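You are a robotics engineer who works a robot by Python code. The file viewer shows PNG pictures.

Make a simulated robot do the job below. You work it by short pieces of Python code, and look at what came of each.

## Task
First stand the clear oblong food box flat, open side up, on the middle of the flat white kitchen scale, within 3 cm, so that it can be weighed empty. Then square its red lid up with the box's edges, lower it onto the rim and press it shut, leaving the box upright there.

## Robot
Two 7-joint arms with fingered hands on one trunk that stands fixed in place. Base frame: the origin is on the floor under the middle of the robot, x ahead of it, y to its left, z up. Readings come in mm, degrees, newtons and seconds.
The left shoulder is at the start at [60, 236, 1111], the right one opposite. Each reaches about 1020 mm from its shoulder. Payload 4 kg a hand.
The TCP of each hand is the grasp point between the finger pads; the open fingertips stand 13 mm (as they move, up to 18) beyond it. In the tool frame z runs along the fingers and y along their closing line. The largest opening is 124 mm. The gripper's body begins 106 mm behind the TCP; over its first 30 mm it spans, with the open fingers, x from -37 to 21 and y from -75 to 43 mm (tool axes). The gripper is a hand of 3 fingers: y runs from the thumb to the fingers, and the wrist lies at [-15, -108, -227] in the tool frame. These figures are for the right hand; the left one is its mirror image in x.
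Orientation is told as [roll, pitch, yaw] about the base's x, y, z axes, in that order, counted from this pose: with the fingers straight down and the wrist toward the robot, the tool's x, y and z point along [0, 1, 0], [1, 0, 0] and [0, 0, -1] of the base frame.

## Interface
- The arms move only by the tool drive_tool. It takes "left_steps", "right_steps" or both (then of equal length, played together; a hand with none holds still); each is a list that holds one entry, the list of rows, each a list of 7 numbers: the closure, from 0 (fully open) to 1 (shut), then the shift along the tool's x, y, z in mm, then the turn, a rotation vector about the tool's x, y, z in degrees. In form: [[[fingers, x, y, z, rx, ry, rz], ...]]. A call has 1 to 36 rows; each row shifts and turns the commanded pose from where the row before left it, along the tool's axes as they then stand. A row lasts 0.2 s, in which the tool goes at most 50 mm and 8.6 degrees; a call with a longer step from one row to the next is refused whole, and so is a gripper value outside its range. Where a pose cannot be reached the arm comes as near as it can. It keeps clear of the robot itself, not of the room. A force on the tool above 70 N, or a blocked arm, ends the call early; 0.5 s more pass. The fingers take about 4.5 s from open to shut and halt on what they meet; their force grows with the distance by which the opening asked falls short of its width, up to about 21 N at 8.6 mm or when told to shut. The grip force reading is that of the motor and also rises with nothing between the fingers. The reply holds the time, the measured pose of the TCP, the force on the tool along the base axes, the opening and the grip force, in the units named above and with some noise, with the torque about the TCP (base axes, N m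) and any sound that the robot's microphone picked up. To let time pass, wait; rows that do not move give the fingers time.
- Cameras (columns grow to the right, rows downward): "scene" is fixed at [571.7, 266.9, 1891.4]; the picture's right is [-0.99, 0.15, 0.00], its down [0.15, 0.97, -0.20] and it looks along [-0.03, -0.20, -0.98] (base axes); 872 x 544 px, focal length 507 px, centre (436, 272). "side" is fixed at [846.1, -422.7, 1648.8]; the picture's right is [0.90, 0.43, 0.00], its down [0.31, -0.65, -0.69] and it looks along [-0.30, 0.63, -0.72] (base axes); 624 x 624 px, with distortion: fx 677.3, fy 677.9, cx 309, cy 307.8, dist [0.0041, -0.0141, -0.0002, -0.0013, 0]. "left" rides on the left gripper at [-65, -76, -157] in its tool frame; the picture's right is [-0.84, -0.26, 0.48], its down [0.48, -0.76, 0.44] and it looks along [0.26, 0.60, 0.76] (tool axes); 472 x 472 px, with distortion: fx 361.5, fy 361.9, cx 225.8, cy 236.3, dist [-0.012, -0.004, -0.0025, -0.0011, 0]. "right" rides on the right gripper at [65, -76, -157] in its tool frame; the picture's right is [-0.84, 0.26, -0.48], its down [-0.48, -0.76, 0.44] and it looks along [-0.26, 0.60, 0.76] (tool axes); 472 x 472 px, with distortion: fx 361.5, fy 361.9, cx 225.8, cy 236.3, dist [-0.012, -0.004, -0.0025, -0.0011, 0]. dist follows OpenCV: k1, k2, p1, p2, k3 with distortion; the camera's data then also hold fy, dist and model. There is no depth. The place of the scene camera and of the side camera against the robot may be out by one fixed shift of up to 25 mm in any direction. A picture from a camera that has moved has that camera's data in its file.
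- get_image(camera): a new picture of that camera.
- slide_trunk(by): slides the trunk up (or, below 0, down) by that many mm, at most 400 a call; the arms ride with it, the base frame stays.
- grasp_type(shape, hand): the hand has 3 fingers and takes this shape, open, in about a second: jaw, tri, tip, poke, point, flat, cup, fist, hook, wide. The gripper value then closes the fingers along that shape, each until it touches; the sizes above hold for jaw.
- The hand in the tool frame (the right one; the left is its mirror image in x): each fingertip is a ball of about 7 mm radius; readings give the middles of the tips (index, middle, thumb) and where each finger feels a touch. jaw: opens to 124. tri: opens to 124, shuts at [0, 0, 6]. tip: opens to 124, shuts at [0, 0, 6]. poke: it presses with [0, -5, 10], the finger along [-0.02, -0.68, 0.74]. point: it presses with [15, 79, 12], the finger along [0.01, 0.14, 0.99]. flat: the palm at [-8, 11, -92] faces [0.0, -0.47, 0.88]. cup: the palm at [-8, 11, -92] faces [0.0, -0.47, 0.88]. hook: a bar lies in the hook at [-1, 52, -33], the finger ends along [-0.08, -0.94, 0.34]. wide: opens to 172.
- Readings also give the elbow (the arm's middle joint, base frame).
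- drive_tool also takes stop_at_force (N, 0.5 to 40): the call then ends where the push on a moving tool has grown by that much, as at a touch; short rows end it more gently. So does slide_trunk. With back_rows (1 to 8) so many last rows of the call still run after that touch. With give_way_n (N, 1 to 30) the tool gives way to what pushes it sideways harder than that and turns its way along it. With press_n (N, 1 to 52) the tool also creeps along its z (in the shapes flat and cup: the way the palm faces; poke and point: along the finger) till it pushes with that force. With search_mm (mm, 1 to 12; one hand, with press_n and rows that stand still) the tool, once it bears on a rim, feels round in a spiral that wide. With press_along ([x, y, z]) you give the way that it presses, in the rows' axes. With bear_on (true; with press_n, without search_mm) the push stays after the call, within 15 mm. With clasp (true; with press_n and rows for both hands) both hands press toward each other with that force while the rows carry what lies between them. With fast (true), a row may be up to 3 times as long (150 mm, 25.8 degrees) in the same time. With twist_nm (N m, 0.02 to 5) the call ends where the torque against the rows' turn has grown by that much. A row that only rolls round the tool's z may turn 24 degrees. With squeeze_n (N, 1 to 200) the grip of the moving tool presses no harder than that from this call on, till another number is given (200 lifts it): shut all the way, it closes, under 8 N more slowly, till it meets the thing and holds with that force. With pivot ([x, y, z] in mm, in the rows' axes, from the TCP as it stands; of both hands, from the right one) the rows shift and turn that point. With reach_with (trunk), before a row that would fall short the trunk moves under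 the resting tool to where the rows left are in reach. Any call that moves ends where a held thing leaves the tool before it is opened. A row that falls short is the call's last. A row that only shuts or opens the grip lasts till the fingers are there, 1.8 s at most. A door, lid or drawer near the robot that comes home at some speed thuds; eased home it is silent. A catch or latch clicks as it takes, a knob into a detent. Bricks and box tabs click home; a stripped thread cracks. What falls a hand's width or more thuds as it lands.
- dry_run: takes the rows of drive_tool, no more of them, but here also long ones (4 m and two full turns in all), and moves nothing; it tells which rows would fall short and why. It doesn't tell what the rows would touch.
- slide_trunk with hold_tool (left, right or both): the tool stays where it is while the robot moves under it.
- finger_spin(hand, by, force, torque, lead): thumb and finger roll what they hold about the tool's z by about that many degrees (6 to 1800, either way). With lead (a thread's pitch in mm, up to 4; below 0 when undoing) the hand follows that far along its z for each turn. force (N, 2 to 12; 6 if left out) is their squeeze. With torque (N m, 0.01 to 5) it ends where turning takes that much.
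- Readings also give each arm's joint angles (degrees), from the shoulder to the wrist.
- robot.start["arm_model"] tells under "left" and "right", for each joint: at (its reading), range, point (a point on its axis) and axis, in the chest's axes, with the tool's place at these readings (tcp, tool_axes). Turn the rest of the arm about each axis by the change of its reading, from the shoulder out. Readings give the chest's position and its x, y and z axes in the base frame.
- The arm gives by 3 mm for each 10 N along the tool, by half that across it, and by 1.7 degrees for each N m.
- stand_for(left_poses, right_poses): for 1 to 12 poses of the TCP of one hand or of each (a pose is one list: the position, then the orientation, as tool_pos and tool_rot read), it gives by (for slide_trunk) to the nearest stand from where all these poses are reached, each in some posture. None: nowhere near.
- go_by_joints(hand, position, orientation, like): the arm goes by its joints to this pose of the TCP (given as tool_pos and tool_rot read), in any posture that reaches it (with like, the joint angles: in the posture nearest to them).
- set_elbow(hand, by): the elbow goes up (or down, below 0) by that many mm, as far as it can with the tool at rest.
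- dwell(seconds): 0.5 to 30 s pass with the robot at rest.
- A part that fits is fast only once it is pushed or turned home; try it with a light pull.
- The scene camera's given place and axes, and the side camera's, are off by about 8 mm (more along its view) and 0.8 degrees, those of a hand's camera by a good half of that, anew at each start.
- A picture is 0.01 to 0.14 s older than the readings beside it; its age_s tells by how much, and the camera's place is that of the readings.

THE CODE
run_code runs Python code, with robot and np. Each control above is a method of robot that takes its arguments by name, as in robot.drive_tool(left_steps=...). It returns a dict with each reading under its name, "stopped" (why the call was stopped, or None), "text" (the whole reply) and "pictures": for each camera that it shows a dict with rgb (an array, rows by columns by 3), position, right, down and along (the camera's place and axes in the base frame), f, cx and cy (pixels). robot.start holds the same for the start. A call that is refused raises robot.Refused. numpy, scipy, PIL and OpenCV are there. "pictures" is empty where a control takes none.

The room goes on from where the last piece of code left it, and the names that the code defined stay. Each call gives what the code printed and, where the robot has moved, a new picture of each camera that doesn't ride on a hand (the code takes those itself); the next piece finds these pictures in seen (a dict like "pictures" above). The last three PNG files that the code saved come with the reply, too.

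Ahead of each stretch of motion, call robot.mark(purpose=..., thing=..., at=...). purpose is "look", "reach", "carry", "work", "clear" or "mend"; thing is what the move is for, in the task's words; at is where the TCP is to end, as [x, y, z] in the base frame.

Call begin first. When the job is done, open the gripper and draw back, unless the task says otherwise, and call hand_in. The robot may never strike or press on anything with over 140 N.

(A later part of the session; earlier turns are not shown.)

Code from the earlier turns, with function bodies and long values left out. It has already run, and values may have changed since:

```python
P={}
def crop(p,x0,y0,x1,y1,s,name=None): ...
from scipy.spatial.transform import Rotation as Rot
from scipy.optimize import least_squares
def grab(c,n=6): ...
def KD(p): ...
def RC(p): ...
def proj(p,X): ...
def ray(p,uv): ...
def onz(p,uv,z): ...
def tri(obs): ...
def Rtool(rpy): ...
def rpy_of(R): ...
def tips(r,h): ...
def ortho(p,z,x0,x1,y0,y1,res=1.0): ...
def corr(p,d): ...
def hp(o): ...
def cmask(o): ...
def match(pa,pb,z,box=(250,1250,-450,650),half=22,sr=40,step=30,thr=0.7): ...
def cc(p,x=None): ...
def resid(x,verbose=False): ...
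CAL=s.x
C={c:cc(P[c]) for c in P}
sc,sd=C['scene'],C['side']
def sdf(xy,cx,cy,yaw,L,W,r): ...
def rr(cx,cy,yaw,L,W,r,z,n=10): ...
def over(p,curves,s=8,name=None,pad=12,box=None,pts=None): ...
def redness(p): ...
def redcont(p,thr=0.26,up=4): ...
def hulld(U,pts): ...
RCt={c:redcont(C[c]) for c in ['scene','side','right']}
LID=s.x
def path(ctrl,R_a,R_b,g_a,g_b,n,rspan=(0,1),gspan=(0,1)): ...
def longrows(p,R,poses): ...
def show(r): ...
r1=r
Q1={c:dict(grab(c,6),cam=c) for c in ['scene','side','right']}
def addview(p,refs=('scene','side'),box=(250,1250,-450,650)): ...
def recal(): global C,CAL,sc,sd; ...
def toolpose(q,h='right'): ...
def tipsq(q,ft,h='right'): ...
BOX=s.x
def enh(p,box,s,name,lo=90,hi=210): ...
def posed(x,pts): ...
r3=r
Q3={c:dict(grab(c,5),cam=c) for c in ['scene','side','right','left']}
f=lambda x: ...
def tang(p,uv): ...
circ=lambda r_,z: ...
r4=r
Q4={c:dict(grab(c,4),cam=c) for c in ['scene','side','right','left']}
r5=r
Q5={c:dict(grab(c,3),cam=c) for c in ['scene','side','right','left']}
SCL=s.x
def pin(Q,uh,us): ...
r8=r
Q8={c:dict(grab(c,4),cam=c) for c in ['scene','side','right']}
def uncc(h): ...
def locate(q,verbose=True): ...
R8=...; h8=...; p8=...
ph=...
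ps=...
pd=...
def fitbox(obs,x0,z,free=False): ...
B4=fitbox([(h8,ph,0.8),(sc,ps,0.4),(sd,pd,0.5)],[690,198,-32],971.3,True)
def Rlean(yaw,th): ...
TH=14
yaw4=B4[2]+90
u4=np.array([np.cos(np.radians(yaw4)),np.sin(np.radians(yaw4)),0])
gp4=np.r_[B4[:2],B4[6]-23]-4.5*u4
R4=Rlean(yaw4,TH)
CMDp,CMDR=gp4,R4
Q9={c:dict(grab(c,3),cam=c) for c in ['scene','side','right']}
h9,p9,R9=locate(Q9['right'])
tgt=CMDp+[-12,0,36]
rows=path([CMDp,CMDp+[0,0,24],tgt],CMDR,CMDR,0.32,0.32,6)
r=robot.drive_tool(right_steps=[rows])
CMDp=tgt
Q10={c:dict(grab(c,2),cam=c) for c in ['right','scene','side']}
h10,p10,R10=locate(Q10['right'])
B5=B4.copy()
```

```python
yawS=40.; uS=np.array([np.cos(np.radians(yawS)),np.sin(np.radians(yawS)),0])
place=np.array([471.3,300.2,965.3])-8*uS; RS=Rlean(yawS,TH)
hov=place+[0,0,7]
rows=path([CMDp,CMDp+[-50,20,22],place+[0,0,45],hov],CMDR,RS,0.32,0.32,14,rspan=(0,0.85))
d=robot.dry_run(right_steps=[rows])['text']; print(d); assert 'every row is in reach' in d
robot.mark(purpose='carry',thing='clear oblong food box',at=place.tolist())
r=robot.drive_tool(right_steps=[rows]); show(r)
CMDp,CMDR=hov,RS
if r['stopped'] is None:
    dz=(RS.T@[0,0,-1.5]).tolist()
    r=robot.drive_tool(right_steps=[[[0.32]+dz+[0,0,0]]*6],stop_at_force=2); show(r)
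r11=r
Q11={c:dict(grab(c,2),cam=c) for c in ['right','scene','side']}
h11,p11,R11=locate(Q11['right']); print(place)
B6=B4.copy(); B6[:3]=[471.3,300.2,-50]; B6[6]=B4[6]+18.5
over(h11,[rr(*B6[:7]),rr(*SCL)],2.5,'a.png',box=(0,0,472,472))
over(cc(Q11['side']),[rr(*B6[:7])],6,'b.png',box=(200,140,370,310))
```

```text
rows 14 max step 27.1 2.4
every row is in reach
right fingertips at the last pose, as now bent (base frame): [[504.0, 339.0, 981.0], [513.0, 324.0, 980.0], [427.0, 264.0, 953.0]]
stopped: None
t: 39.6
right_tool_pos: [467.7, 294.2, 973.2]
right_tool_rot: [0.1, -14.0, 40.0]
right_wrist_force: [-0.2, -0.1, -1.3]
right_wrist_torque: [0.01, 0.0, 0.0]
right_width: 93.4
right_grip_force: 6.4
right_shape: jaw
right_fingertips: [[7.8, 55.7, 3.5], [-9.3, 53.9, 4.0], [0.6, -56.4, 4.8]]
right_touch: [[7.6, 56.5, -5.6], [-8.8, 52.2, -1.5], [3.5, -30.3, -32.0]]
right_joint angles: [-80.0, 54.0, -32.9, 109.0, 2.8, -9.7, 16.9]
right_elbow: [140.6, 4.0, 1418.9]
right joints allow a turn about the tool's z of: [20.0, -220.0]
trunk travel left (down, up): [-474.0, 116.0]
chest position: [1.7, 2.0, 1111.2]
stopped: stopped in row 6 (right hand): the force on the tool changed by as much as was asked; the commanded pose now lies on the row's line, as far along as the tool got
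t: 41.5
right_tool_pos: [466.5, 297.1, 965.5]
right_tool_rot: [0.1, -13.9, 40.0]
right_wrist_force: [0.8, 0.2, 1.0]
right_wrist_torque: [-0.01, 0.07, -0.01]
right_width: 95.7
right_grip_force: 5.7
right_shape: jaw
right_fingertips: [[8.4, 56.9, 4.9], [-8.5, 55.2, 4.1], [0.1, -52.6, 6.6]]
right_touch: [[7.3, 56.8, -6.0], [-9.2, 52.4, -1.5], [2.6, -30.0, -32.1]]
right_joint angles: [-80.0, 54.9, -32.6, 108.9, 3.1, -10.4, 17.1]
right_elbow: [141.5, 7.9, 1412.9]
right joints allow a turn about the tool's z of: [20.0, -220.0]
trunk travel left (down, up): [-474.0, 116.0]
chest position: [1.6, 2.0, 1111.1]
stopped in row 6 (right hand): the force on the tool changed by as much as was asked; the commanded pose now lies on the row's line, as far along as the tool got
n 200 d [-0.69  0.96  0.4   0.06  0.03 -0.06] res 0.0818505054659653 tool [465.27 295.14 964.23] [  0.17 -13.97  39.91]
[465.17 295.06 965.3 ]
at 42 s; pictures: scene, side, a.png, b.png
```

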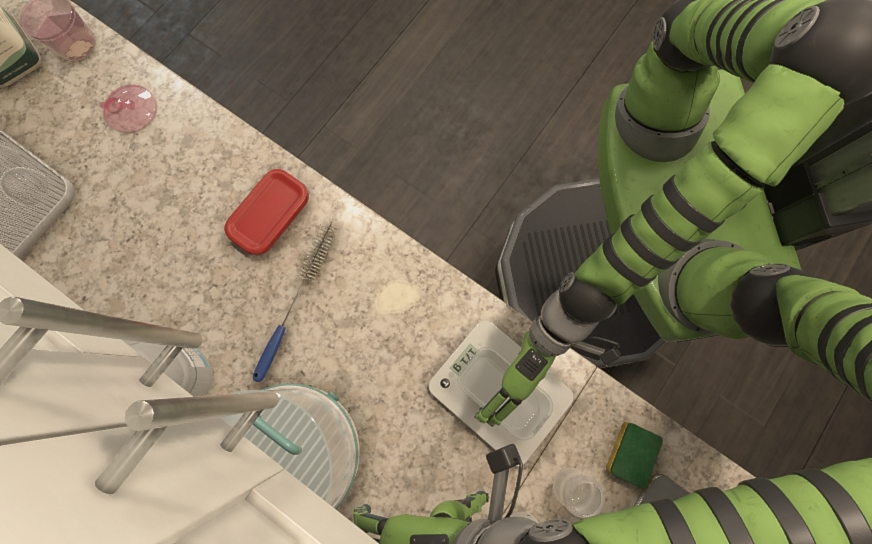

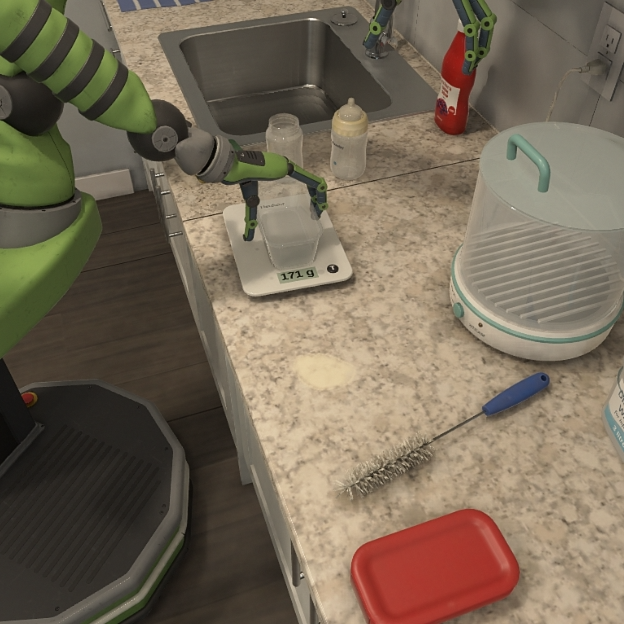

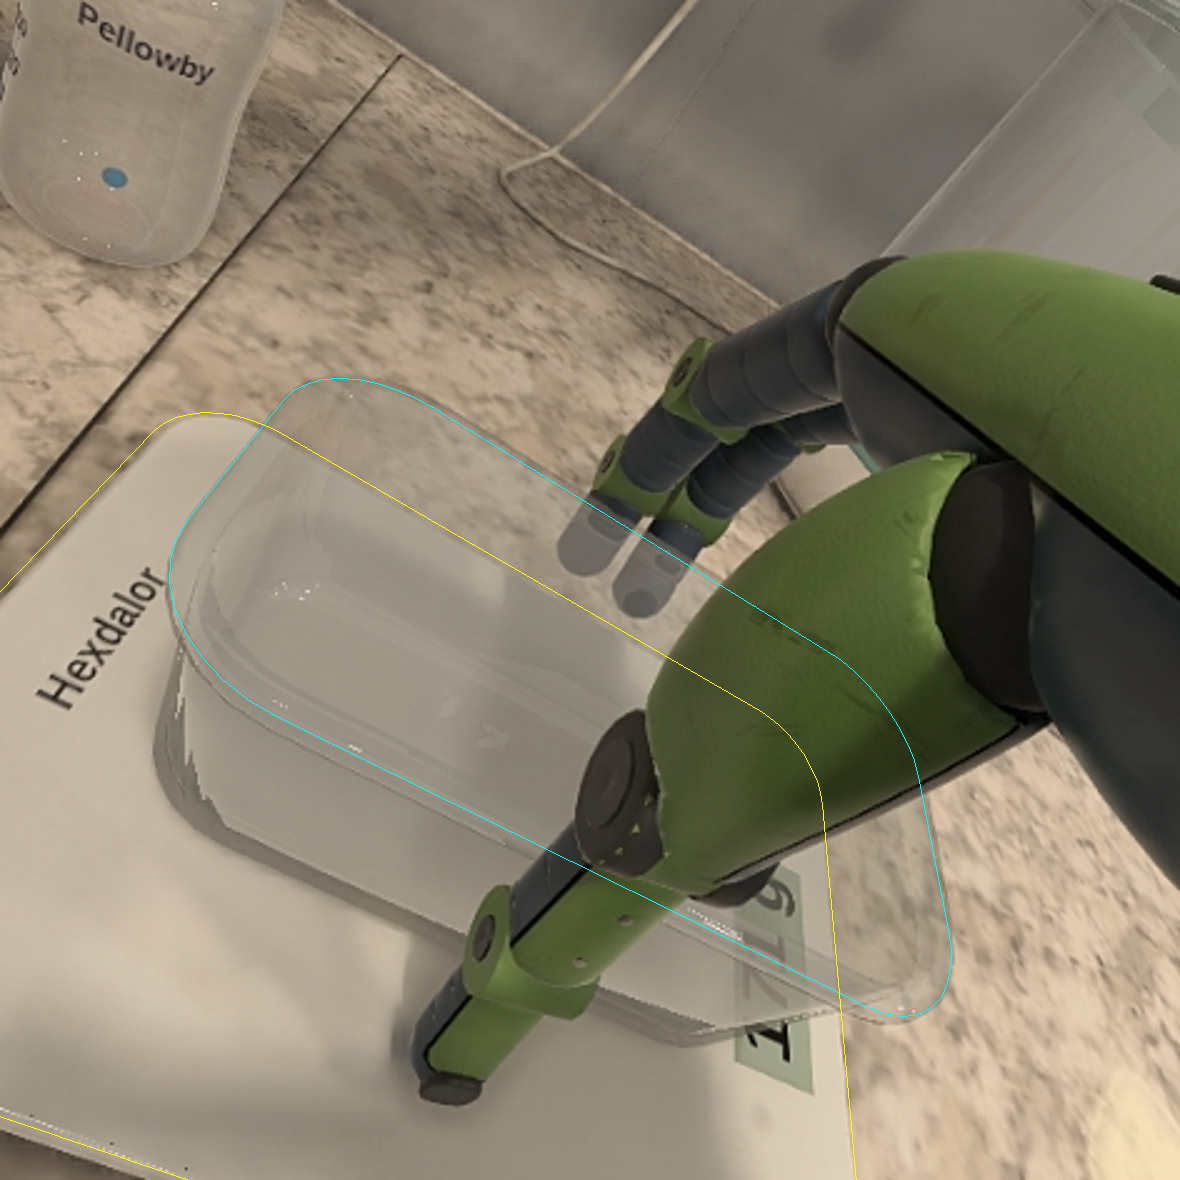

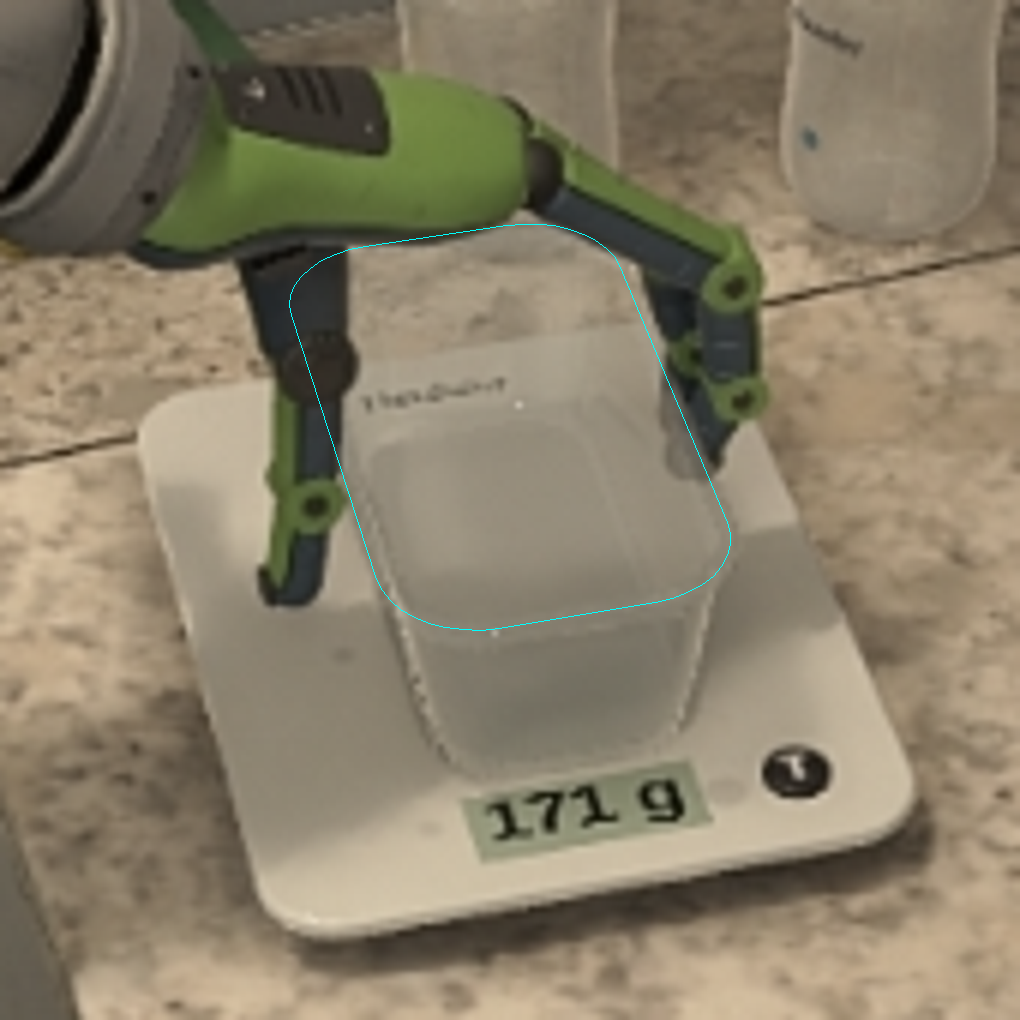

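```python
up=np.array([474.,296.,1040.]); RU=Rtool([0,0,40])
robot.mark(purpose='clear',thing='clear oblong food box',at=up.tolist())
r=robot.drive_tool(right_steps=[[[0,0,0,0,0,0,0]]]); show(r)
assert r['right_width']>115
rows=path([p11,p11+7*uS+[0,0,25],up],RS,RU,0,0,7,rspan=(0.2,1))
r=robot.drive_tool(right_steps=[rows]); show(r); r12=r
CMDp,CMDR=up,RU
Q12={c:dict(grab(c,8),cam=c) for c in ['scene','side','right']}
h12,p12,R12=locate(Q12['right']); print(up)
over(h12,[rr(*B6[:7])],3.5,'a.png',box=(20,172,360,472))
over(cc(Q12['side']),[rr(*B6[:7])],7,'b.png',box=(215,150,360,300))
over(cc(Q12['scene']),[rr(*B6[:7])],7,'c.png',box=(425,315,580,470))
```

```text
stopped: None
t: 42.9
right_tool_pos: [466.4, 297.2, 965.3]
right_tool_rot: [0.1, -14.0, 40.0]
right_wrist_force: [-0.4, -0.2, 0.3]
right_mean force: [0.11, -0.15, 0.17]
right_wrist_torque: [0.03, 0.02, -0.02]
right_width: 121.2
right_grip_force: 0.1
right_shape: jaw
right_fingertips: [[7.1, 68.5, 5.1], [-8.6, 69.2, 4.9], [-0.4, -68.0, 1.4]]
right_joint angles: [-80.0, 54.9, -32.7, 108.9, 3.2, -10.5, 17.1]
right_elbow: [141.8, 10.9, 1413.7]
right joints allow a turn about the tool's z of: [20.0, -220.0]
trunk travel left (down, up): [-474.0, 116.0]
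chest position: [1.6, 2.0, 1111.2]
rows 7 max step 16.3 3.7
stopped: None
t: 44.8
right_tool_pos: [472.7, 296.2, 1041.4]
right_tool_rot: [-0.1, 0.0, 39.9]
right_wrist_force: [-0.3, -0.3, -0.3]
right_wrist_torque: [0.03, 0.02, -0.02]
right_width: 120.9
right_grip_force: 0.1
right_shape: jaw
right_fingertips: [[7.1, 68.5, 5.1], [-8.6, 69.2, 4.9], [-0.4, -68.0, 1.4]]
right_joint angles: [-73.7, 49.2, -27.6, 93.6, 0.6, 20.8, 13.0]
right_elbow: [170.2, -26.0, 1434.4]
right joints allow a turn about the tool's z of: [120.0, -140.0]
trunk travel left (down, up): [-474.0, 116.0]
chest position: [1.8, 2.0, 1111.2]
n 355 d [-0.18  0.37 -0.89  0.11  0.12  0.09] res 0.07979979408963801 tool [ 471.73  294.68 1040.26] [ 0.05 -0.05 39.8 ]
[ 474.  296. 1040.]
at 45 s; pictures: scene, side, a.png, b.png, c.png
```

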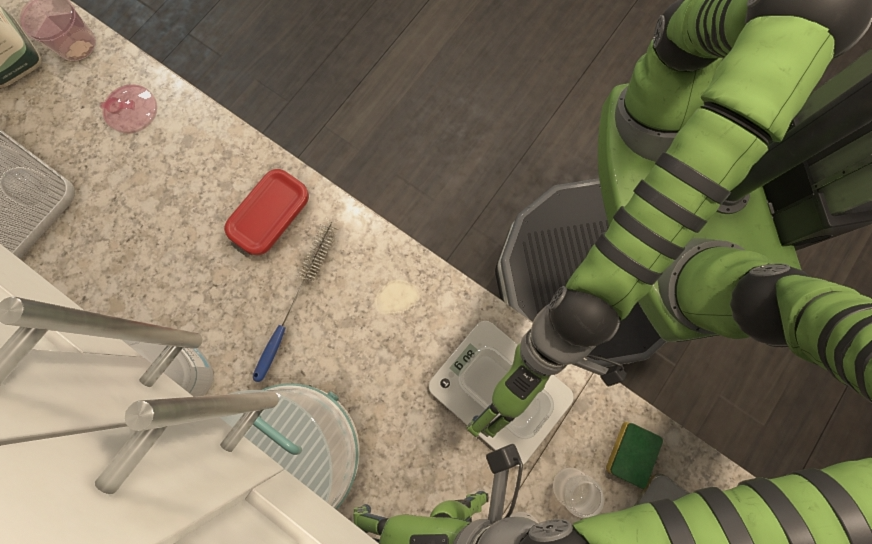

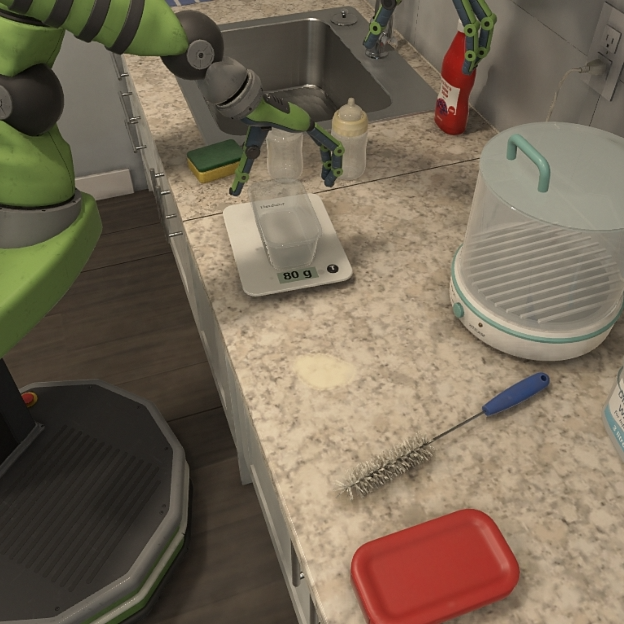

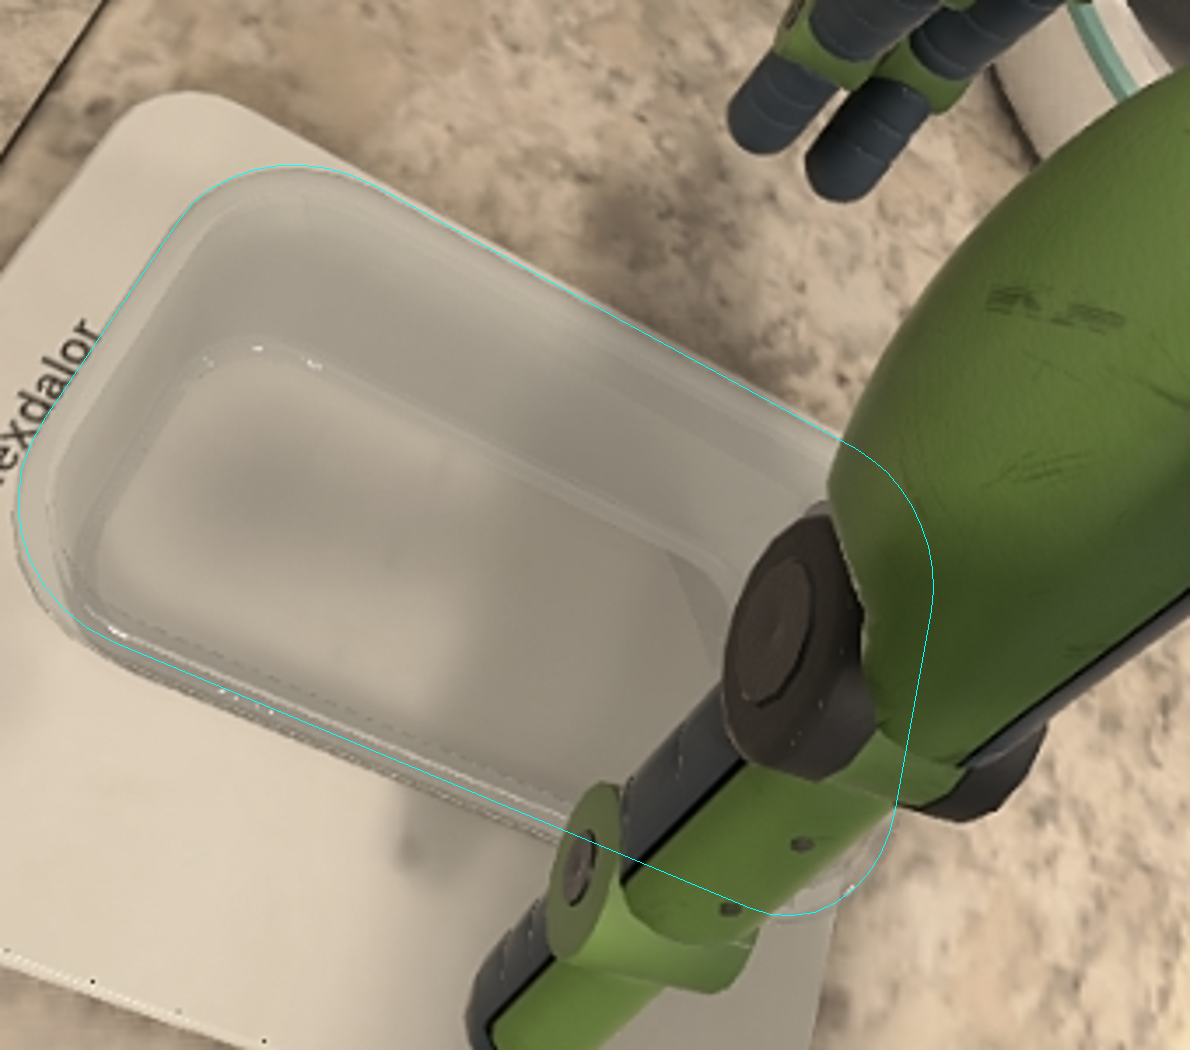

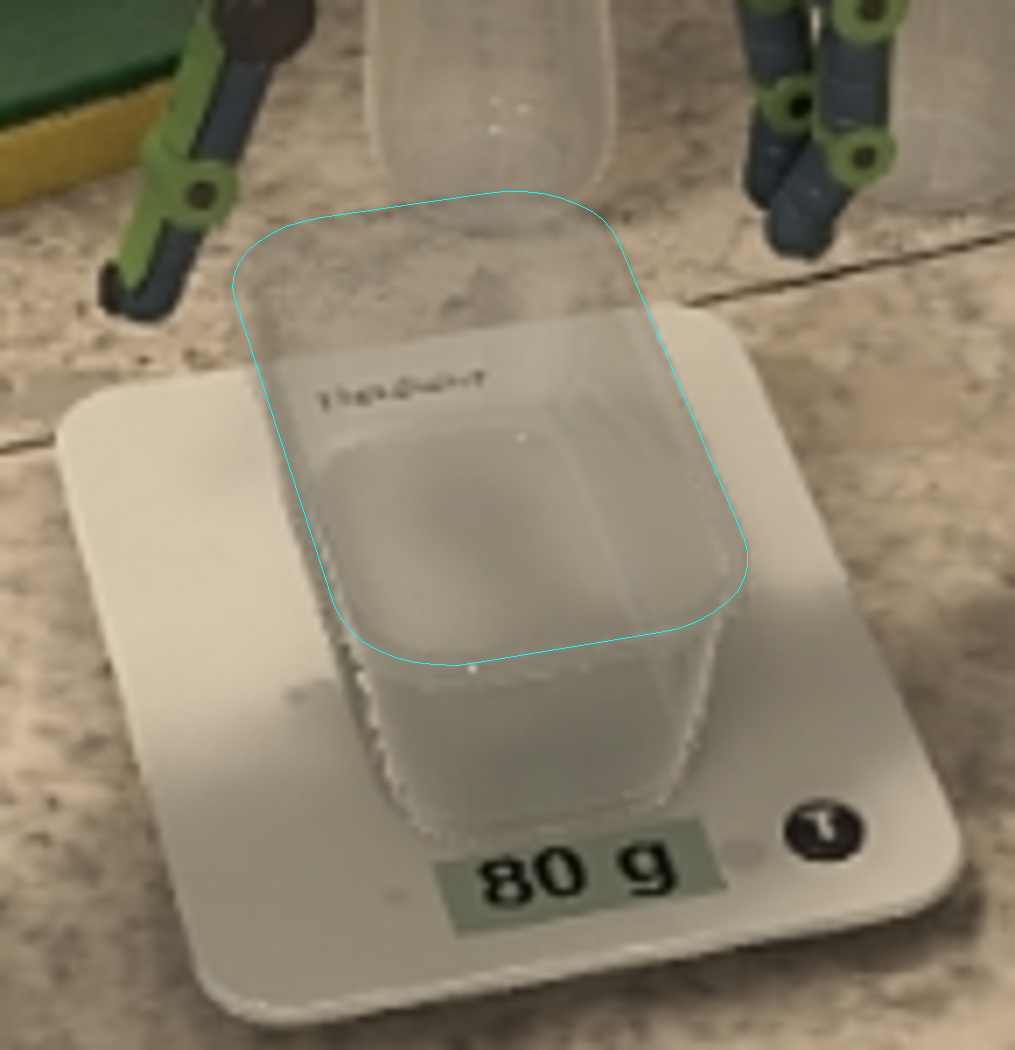

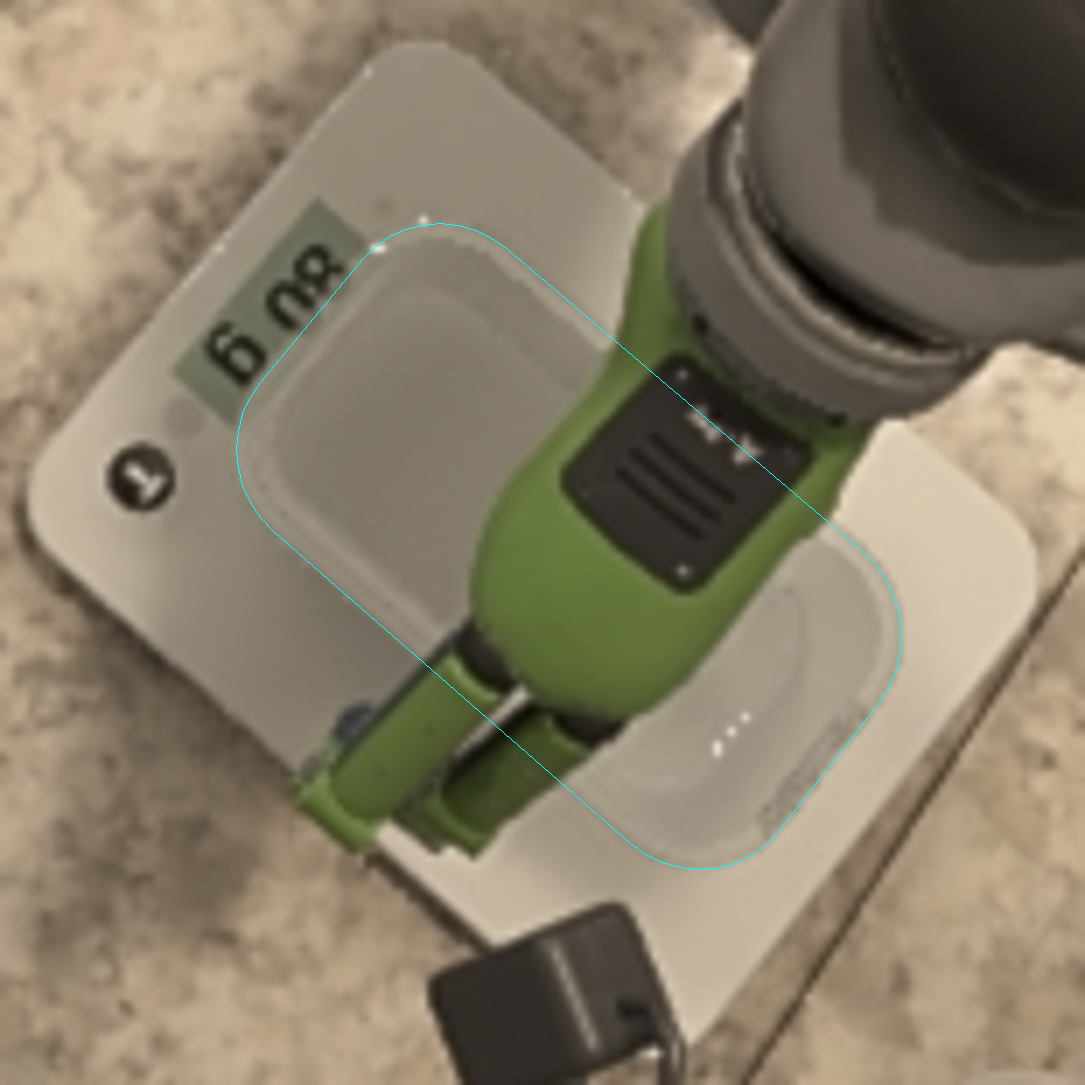

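```python
def f(x):
    X=np.vstack([rr(*x[:6],x[6]),rr(*x[:6],x[7])])
    return np.concatenate([hulld(proj(C[c],X),RCt[c]) for c in RCt])
s=least_squares(f,LID,loss='soft_l1',f_scale=0.3); LID=s.x; print('lid',LID)
yawL=LID[2]-90; THL=3.5; RL=Rlean(yawL,THL)
preL=np.array([LID[0],LID[1],968.])
rows=path([p12,[640,110,1075],[preL[0],preL[1],1040],preL],R12,RL,0,0,21,rspan=(0,0.9))
d=robot.dry_run(right_steps=[rows+[[0]+(RL.T@[0,0,-39]).tolist()+[0,0,0]]])['text']; print(d); assert 'every row is in reach' in d
robot.mark(purpose='reach',thing='red lid',at=[float(LID[0]),float(LID[1]),930.])
r=robot.drive_tool(right_steps=[rows]); show(r); r13=r
Q13={c:dict(grab(c,8),cam=c) for c in ['scene','side','right']}
h13,p13,R13=locate(Q13['right']); print(preL)
over(h13,[rr(*LID[:7]),rr(*LID[:6],LID[7])],2.5,'a.png',box=(0,0,472,472))
crop(Q13['side'],215,160,360,305,8,'b.png')
crop(Q13['scene'],425,315,580,470,7,'c.png')
```

```text
lid [ 855.   -106.7    45.08  168.33   96.45   29.21  920.14  934.9 ]
rows 21 max step 42.6 6.7
every row is in reach
right fingertips at the last pose, as now bent (base frame): [[915.0, -145.0, 929.0], [903.0, -157.0, 929.0], [811.0, -54.0, 924.0]]
stopped: None
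t: 49.3
right_tool_pos: [861.0, -100.8, 969.0]
right_tool_rot: [0.1, -3.4, -44.7]
right_wrist_force: [-0.5, 0.3, 0.3]
right_wrist_torque: [-0.02, -0.01, 0.03]
right_width: 120.9
right_grip_force: 0.1
right_shape: jaw
right_fingertips: [[7.1, 68.5, 5.1], [-8.6, 69.2, 4.9], [-0.4, -68.0, 1.4]]
right_joint angles: [-37.9, 78.8, -63.1, 47.5, 7.6, 52.2, 60.3]
right_elbow: [393.7, -53.6, 1241.7]
right joints allow a turn about the tool's z of: [20.0, -110.0]
trunk travel left (down, up): [-474.0, 116.0]
chest position: [3.8, 2.3, 1110.7]
n 234 d [-0.54 -0.17 -0.95 -0.04  0.14  0.03] res 0.05458778393938246 tool [ 860.37 -101.72  969.3 ] [  0.08  -3.47 -44.72]
[ 855.  -106.7  968. ]
at 49 s; pictures: scene, side, a.png, b.png, c.png
```

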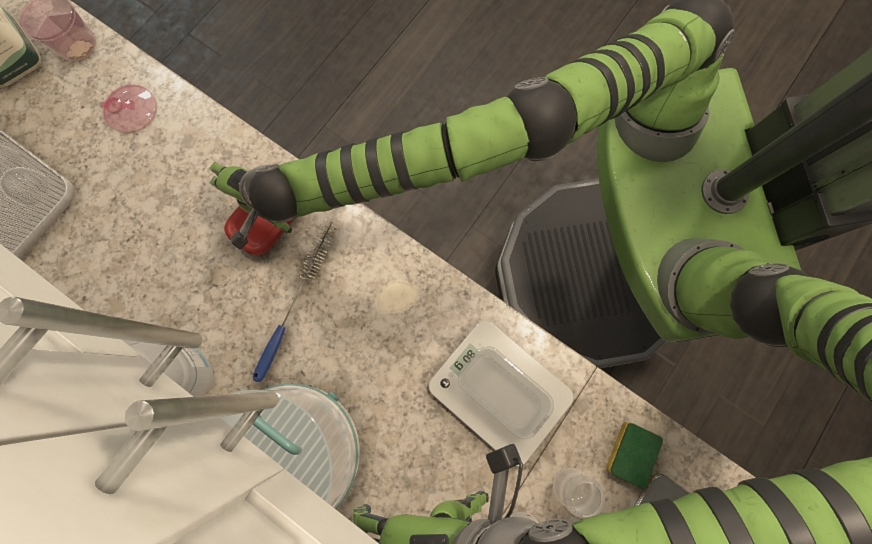

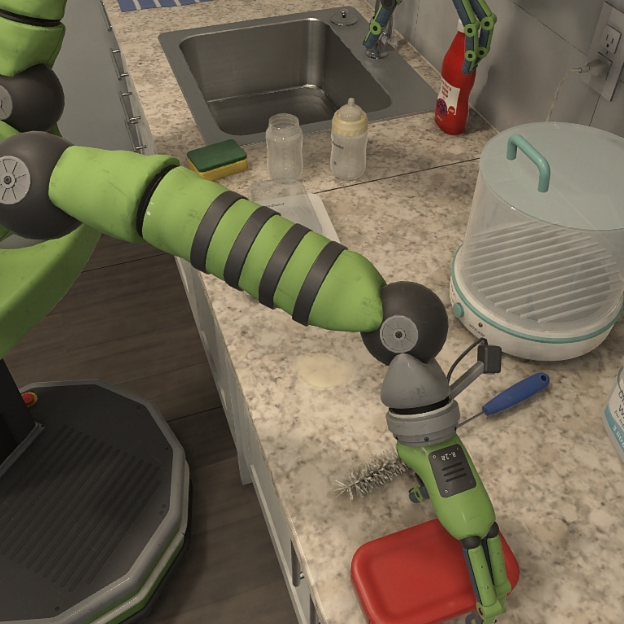

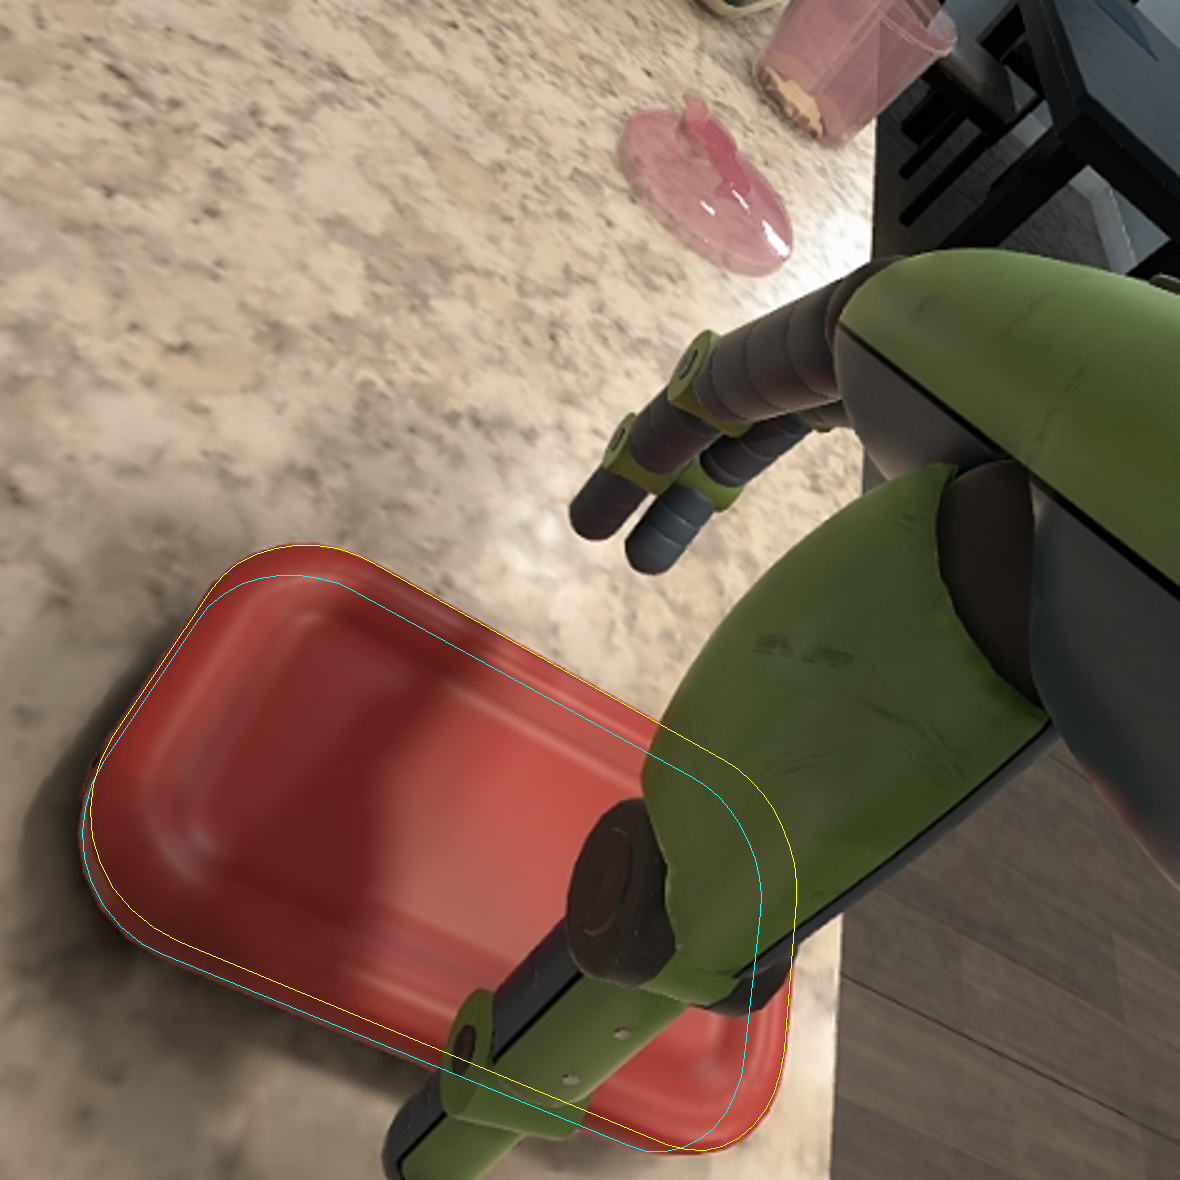

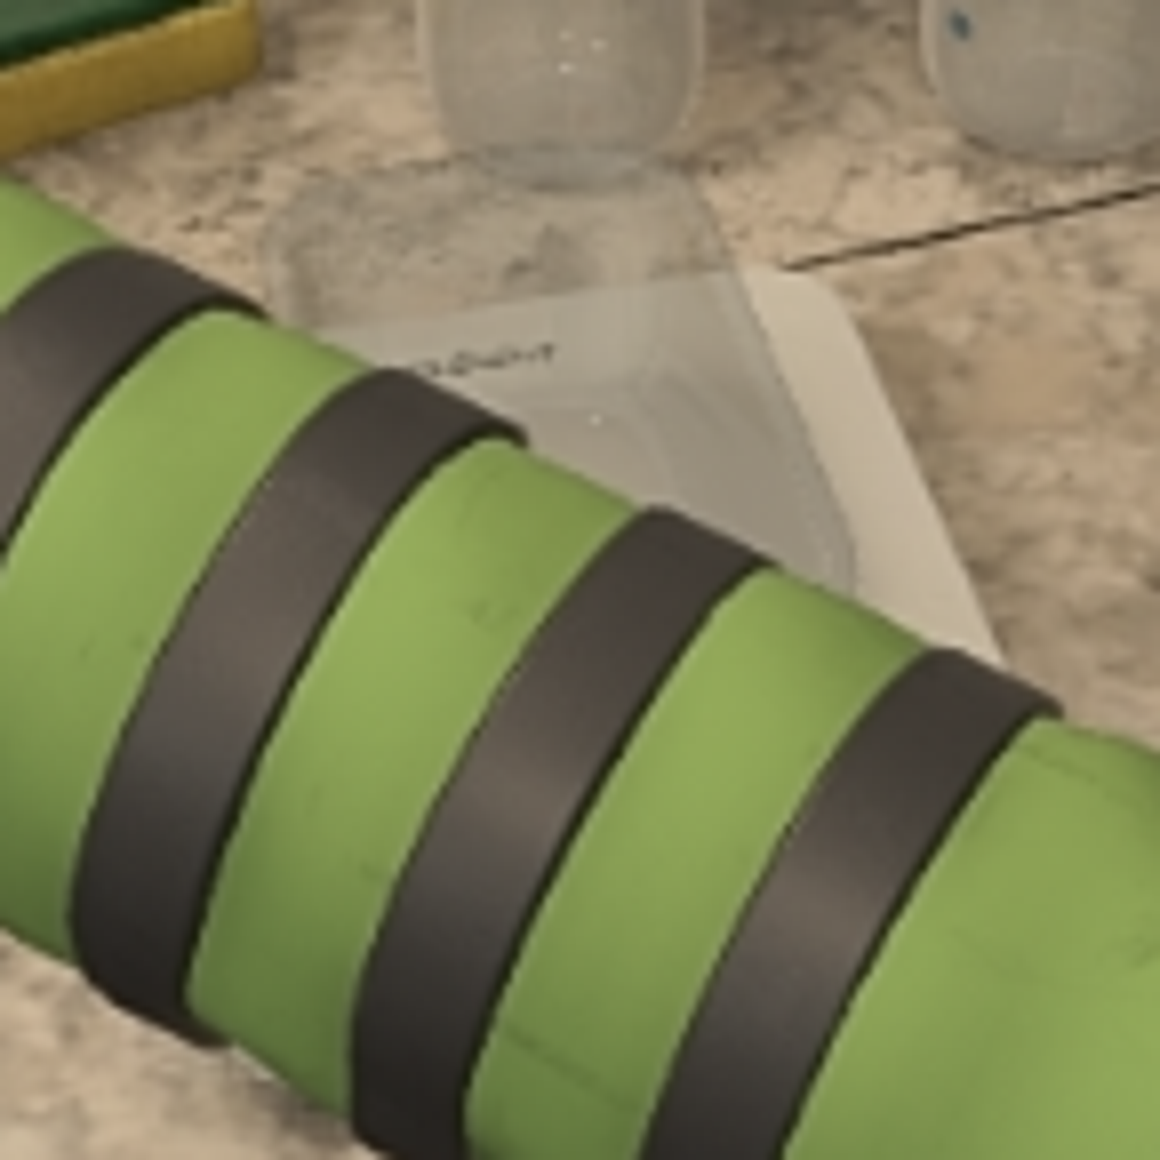

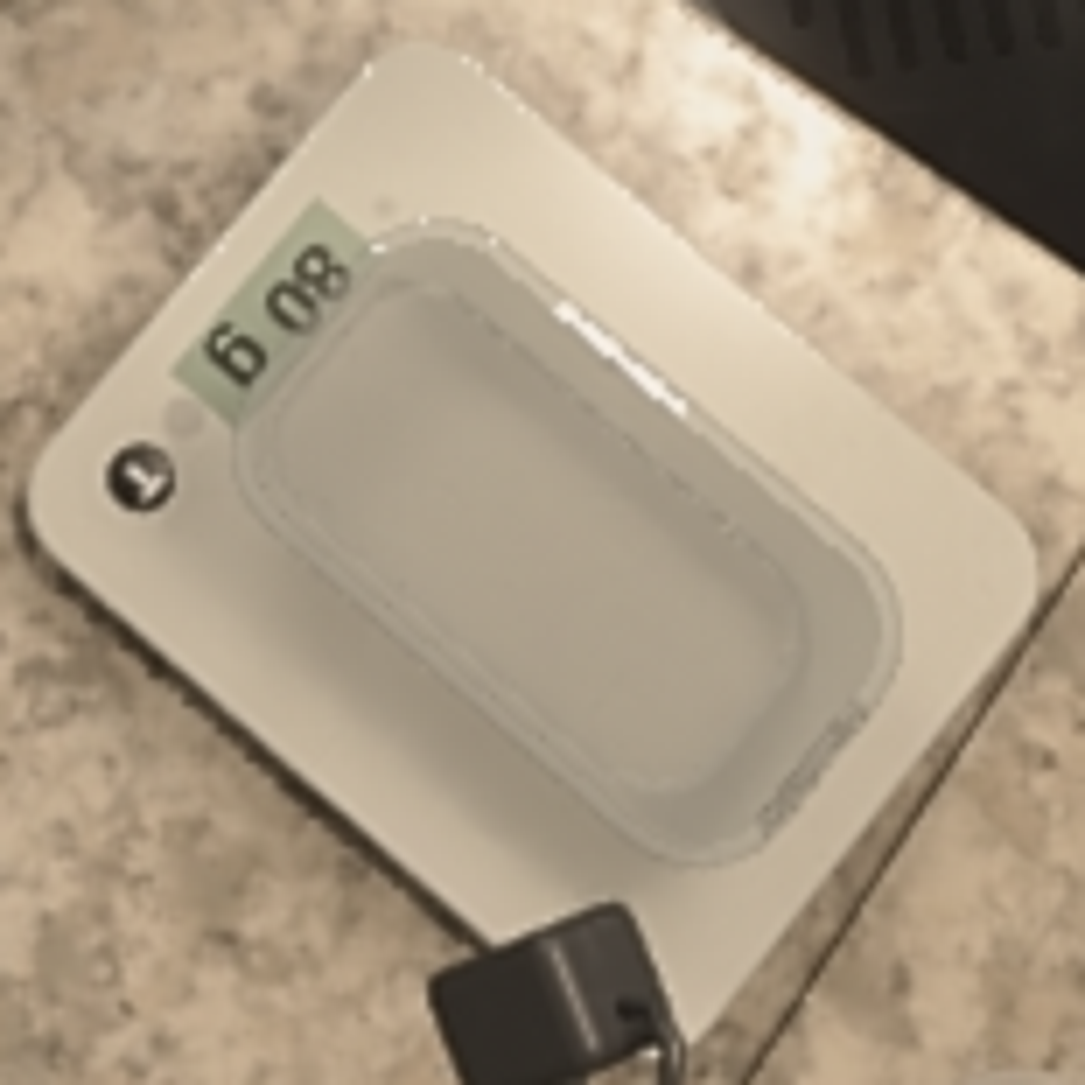

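```python
gL=np.array([LID[0],LID[1],930.3]); uL=np.array([np.cos(np.radians(yawL)),np.sin(np.radians(yawL)),0]); gL-=1.5*uL
rows=path([p13,[gL[0],gL[1],952],gL],R13,RL,0,0,7)
robot.mark(purpose='reach',thing='red lid',at=gL.tolist())
r=robot.drive_tool(right_steps=[rows],stop_at_force=3); show(r); r14=r
Q14={c:dict(grab(c,4),cam=c) for c in ['scene','side','right']}
h14,p14,R14=locate(Q14['right']); print(gL); print(p14+np.array(r['right_fingertips'])@R14.T)
over(h14,[rr(*LID[:7]),rr(*LID[:6],LID[7])],2.5,'a.png',box=(0,0,472,472))
```

```text
rows 7 max step 8.5 0.0
stopped: None
t: 51.5
right_tool_pos: [853.8, -105.5, 931.7]
right_tool_rot: [0.2, -3.4, -44.7]
right_wrist_force: [0.3, 0.3, -0.2]
right_wrist_torque: [0.03, -0.02, 0.03]
right_width: 120.9
right_grip_force: 0.2
right_shape: jaw
right_fingertips: [[7.1, 68.5, 5.1], [-8.6, 69.2, 4.9], [-0.4, -68.0, 1.4]]
right_joint angles: [-38.9, 80.2, -62.6, 52.8, 7.7, 46.9, 61.6]
right_elbow: [388.7, -45.7, 1232.3]
right joints allow a turn about the tool's z of: [20.0, -120.0]
trunk travel left (down, up): [-474.0, 116.0]
chest position: [3.8, 2.3, 1110.7]
n 147 d [-1.26 -0.43 -1.54 -0.09  0.07 -0.14] res 0.052263565934950414 tool [ 852.52 -106.06  931.18] [  0.17  -3.47 -44.68]
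[ 853.94 -105.65  930.3 ]
[[ 906.36 -149.29  930.26]
 [ 895.81 -160.94  930.46]
 [ 804.03  -58.67  925.67]]
at 51 s; pictures: scene, side, a.png
```

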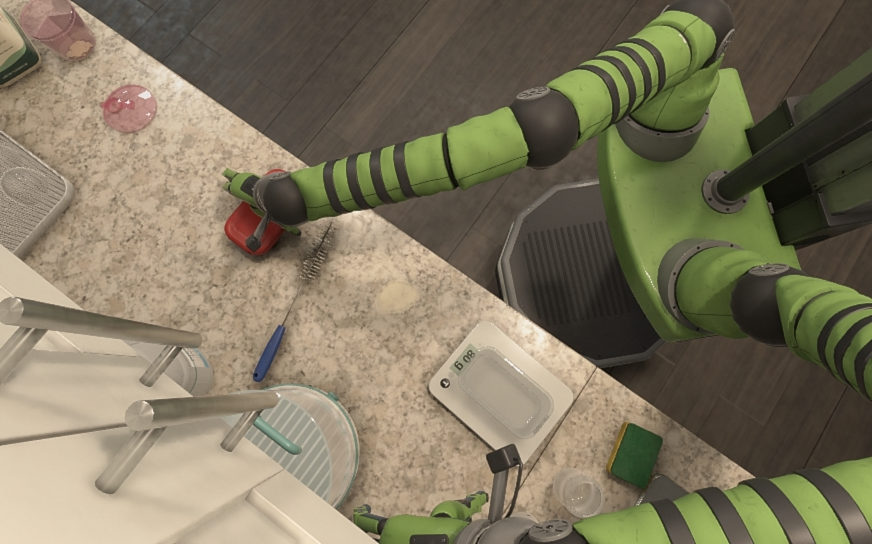

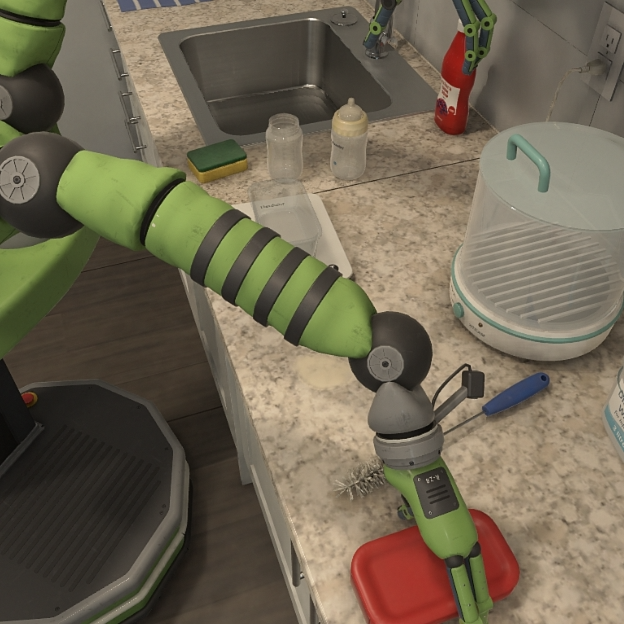

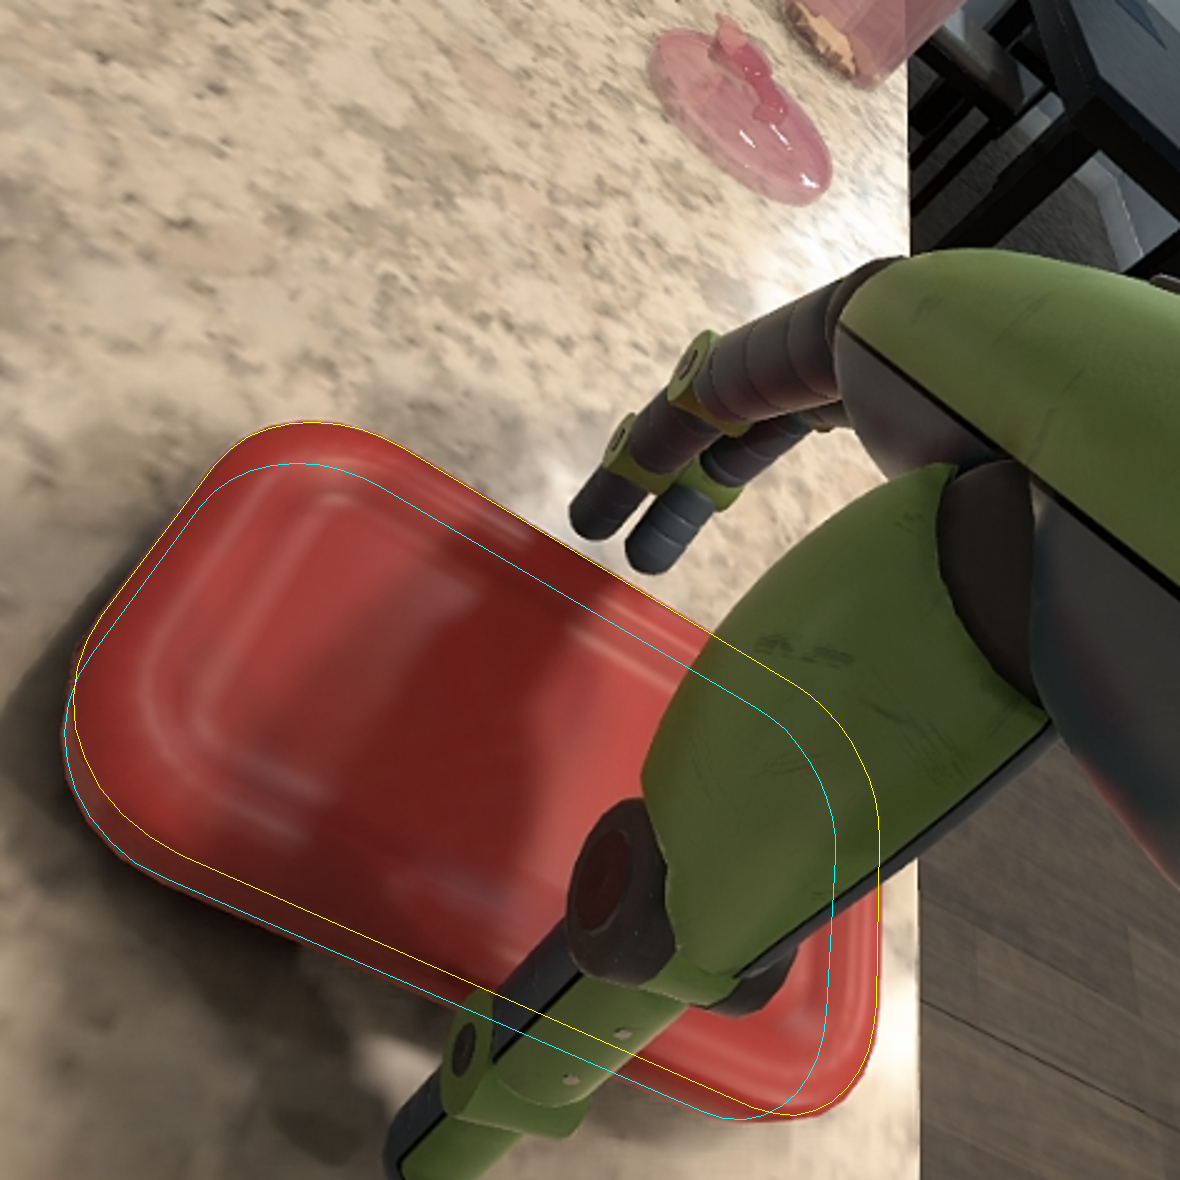

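```python
rows=[[float(g),0.3 if i<3 else 0,0,0.55 if i<3 else 0,0,0,0] for i,g in enumerate(np.linspace(0.05,0.29,7))]
robot.mark(purpose='reach',thing='red lid',at=[853.,-105.5,929.5])
r=robot.drive_tool(right_steps=[rows],squeeze_n=6); show(r); r15=r
Q15={c:dict(grab(c,3),cam=c) for c in ['right','scene','side']}
h15,p15,R15=locate(Q15['right']); print(p15+np.array(r['right_fingertips'])@R15.T)
over(h15,[rr(*LID[:7]),rr(*LID[:6],LID[7])],2.5,'a.png',box=(0,0,472,472))
over(cc(Q15['side']),[rr(*LID[:6],LID[7])],5,'b.png',box=(330,470,540,624))
```

```text
stopped: None
t: 54.4
right_tool_pos: [855.3, -105.2, 928.6]
right_tool_rot: [0.2, -3.4, -44.7]
right_wrist_force: [0.5, 0.3, 0.4]
right_mean force: [-0.03, 0.01, 0.18]
right_wrist_torque: [-0.02, 0.04, 0.01]
right_width: 94.6
right_grip_force: 5.7
right_shape: jaw
right_fingertips: [[7.9, 51.9, 5.2], [-8.2, 54.9, 4.2], [0.0, -55.4, 5.3]]
right_touch: [[8.2, 48.4, 4.3], [-9.4, 48.8, 4.7], [-0.4, -49.5, 3.8]]
right_joint angles: [-38.7, 80.5, -62.6, 52.4, 7.7, 47.0, 61.7]
right_elbow: [388.8, -46.6, 1232.6]
right joints allow a turn about the tool's z of: [20.0, -120.0]
trunk travel left (down, up): [-474.0, 116.0]
chest position: [3.8, 2.3, 1110.7]
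n 147 d [-1.28  0.86 -1.64 -0.    0.11 -0.03] res 0.05065718341973025 tool [ 853.41 -105.8   928.67] [  0.17  -3.48 -44.67]
[[ 896.04 -136.81  926.66]
 [ 886.81 -150.33  927.79]
 [ 814.32  -67.14  920.01]]
at 54 s; pictures: scene, side, a.png, b.png
```

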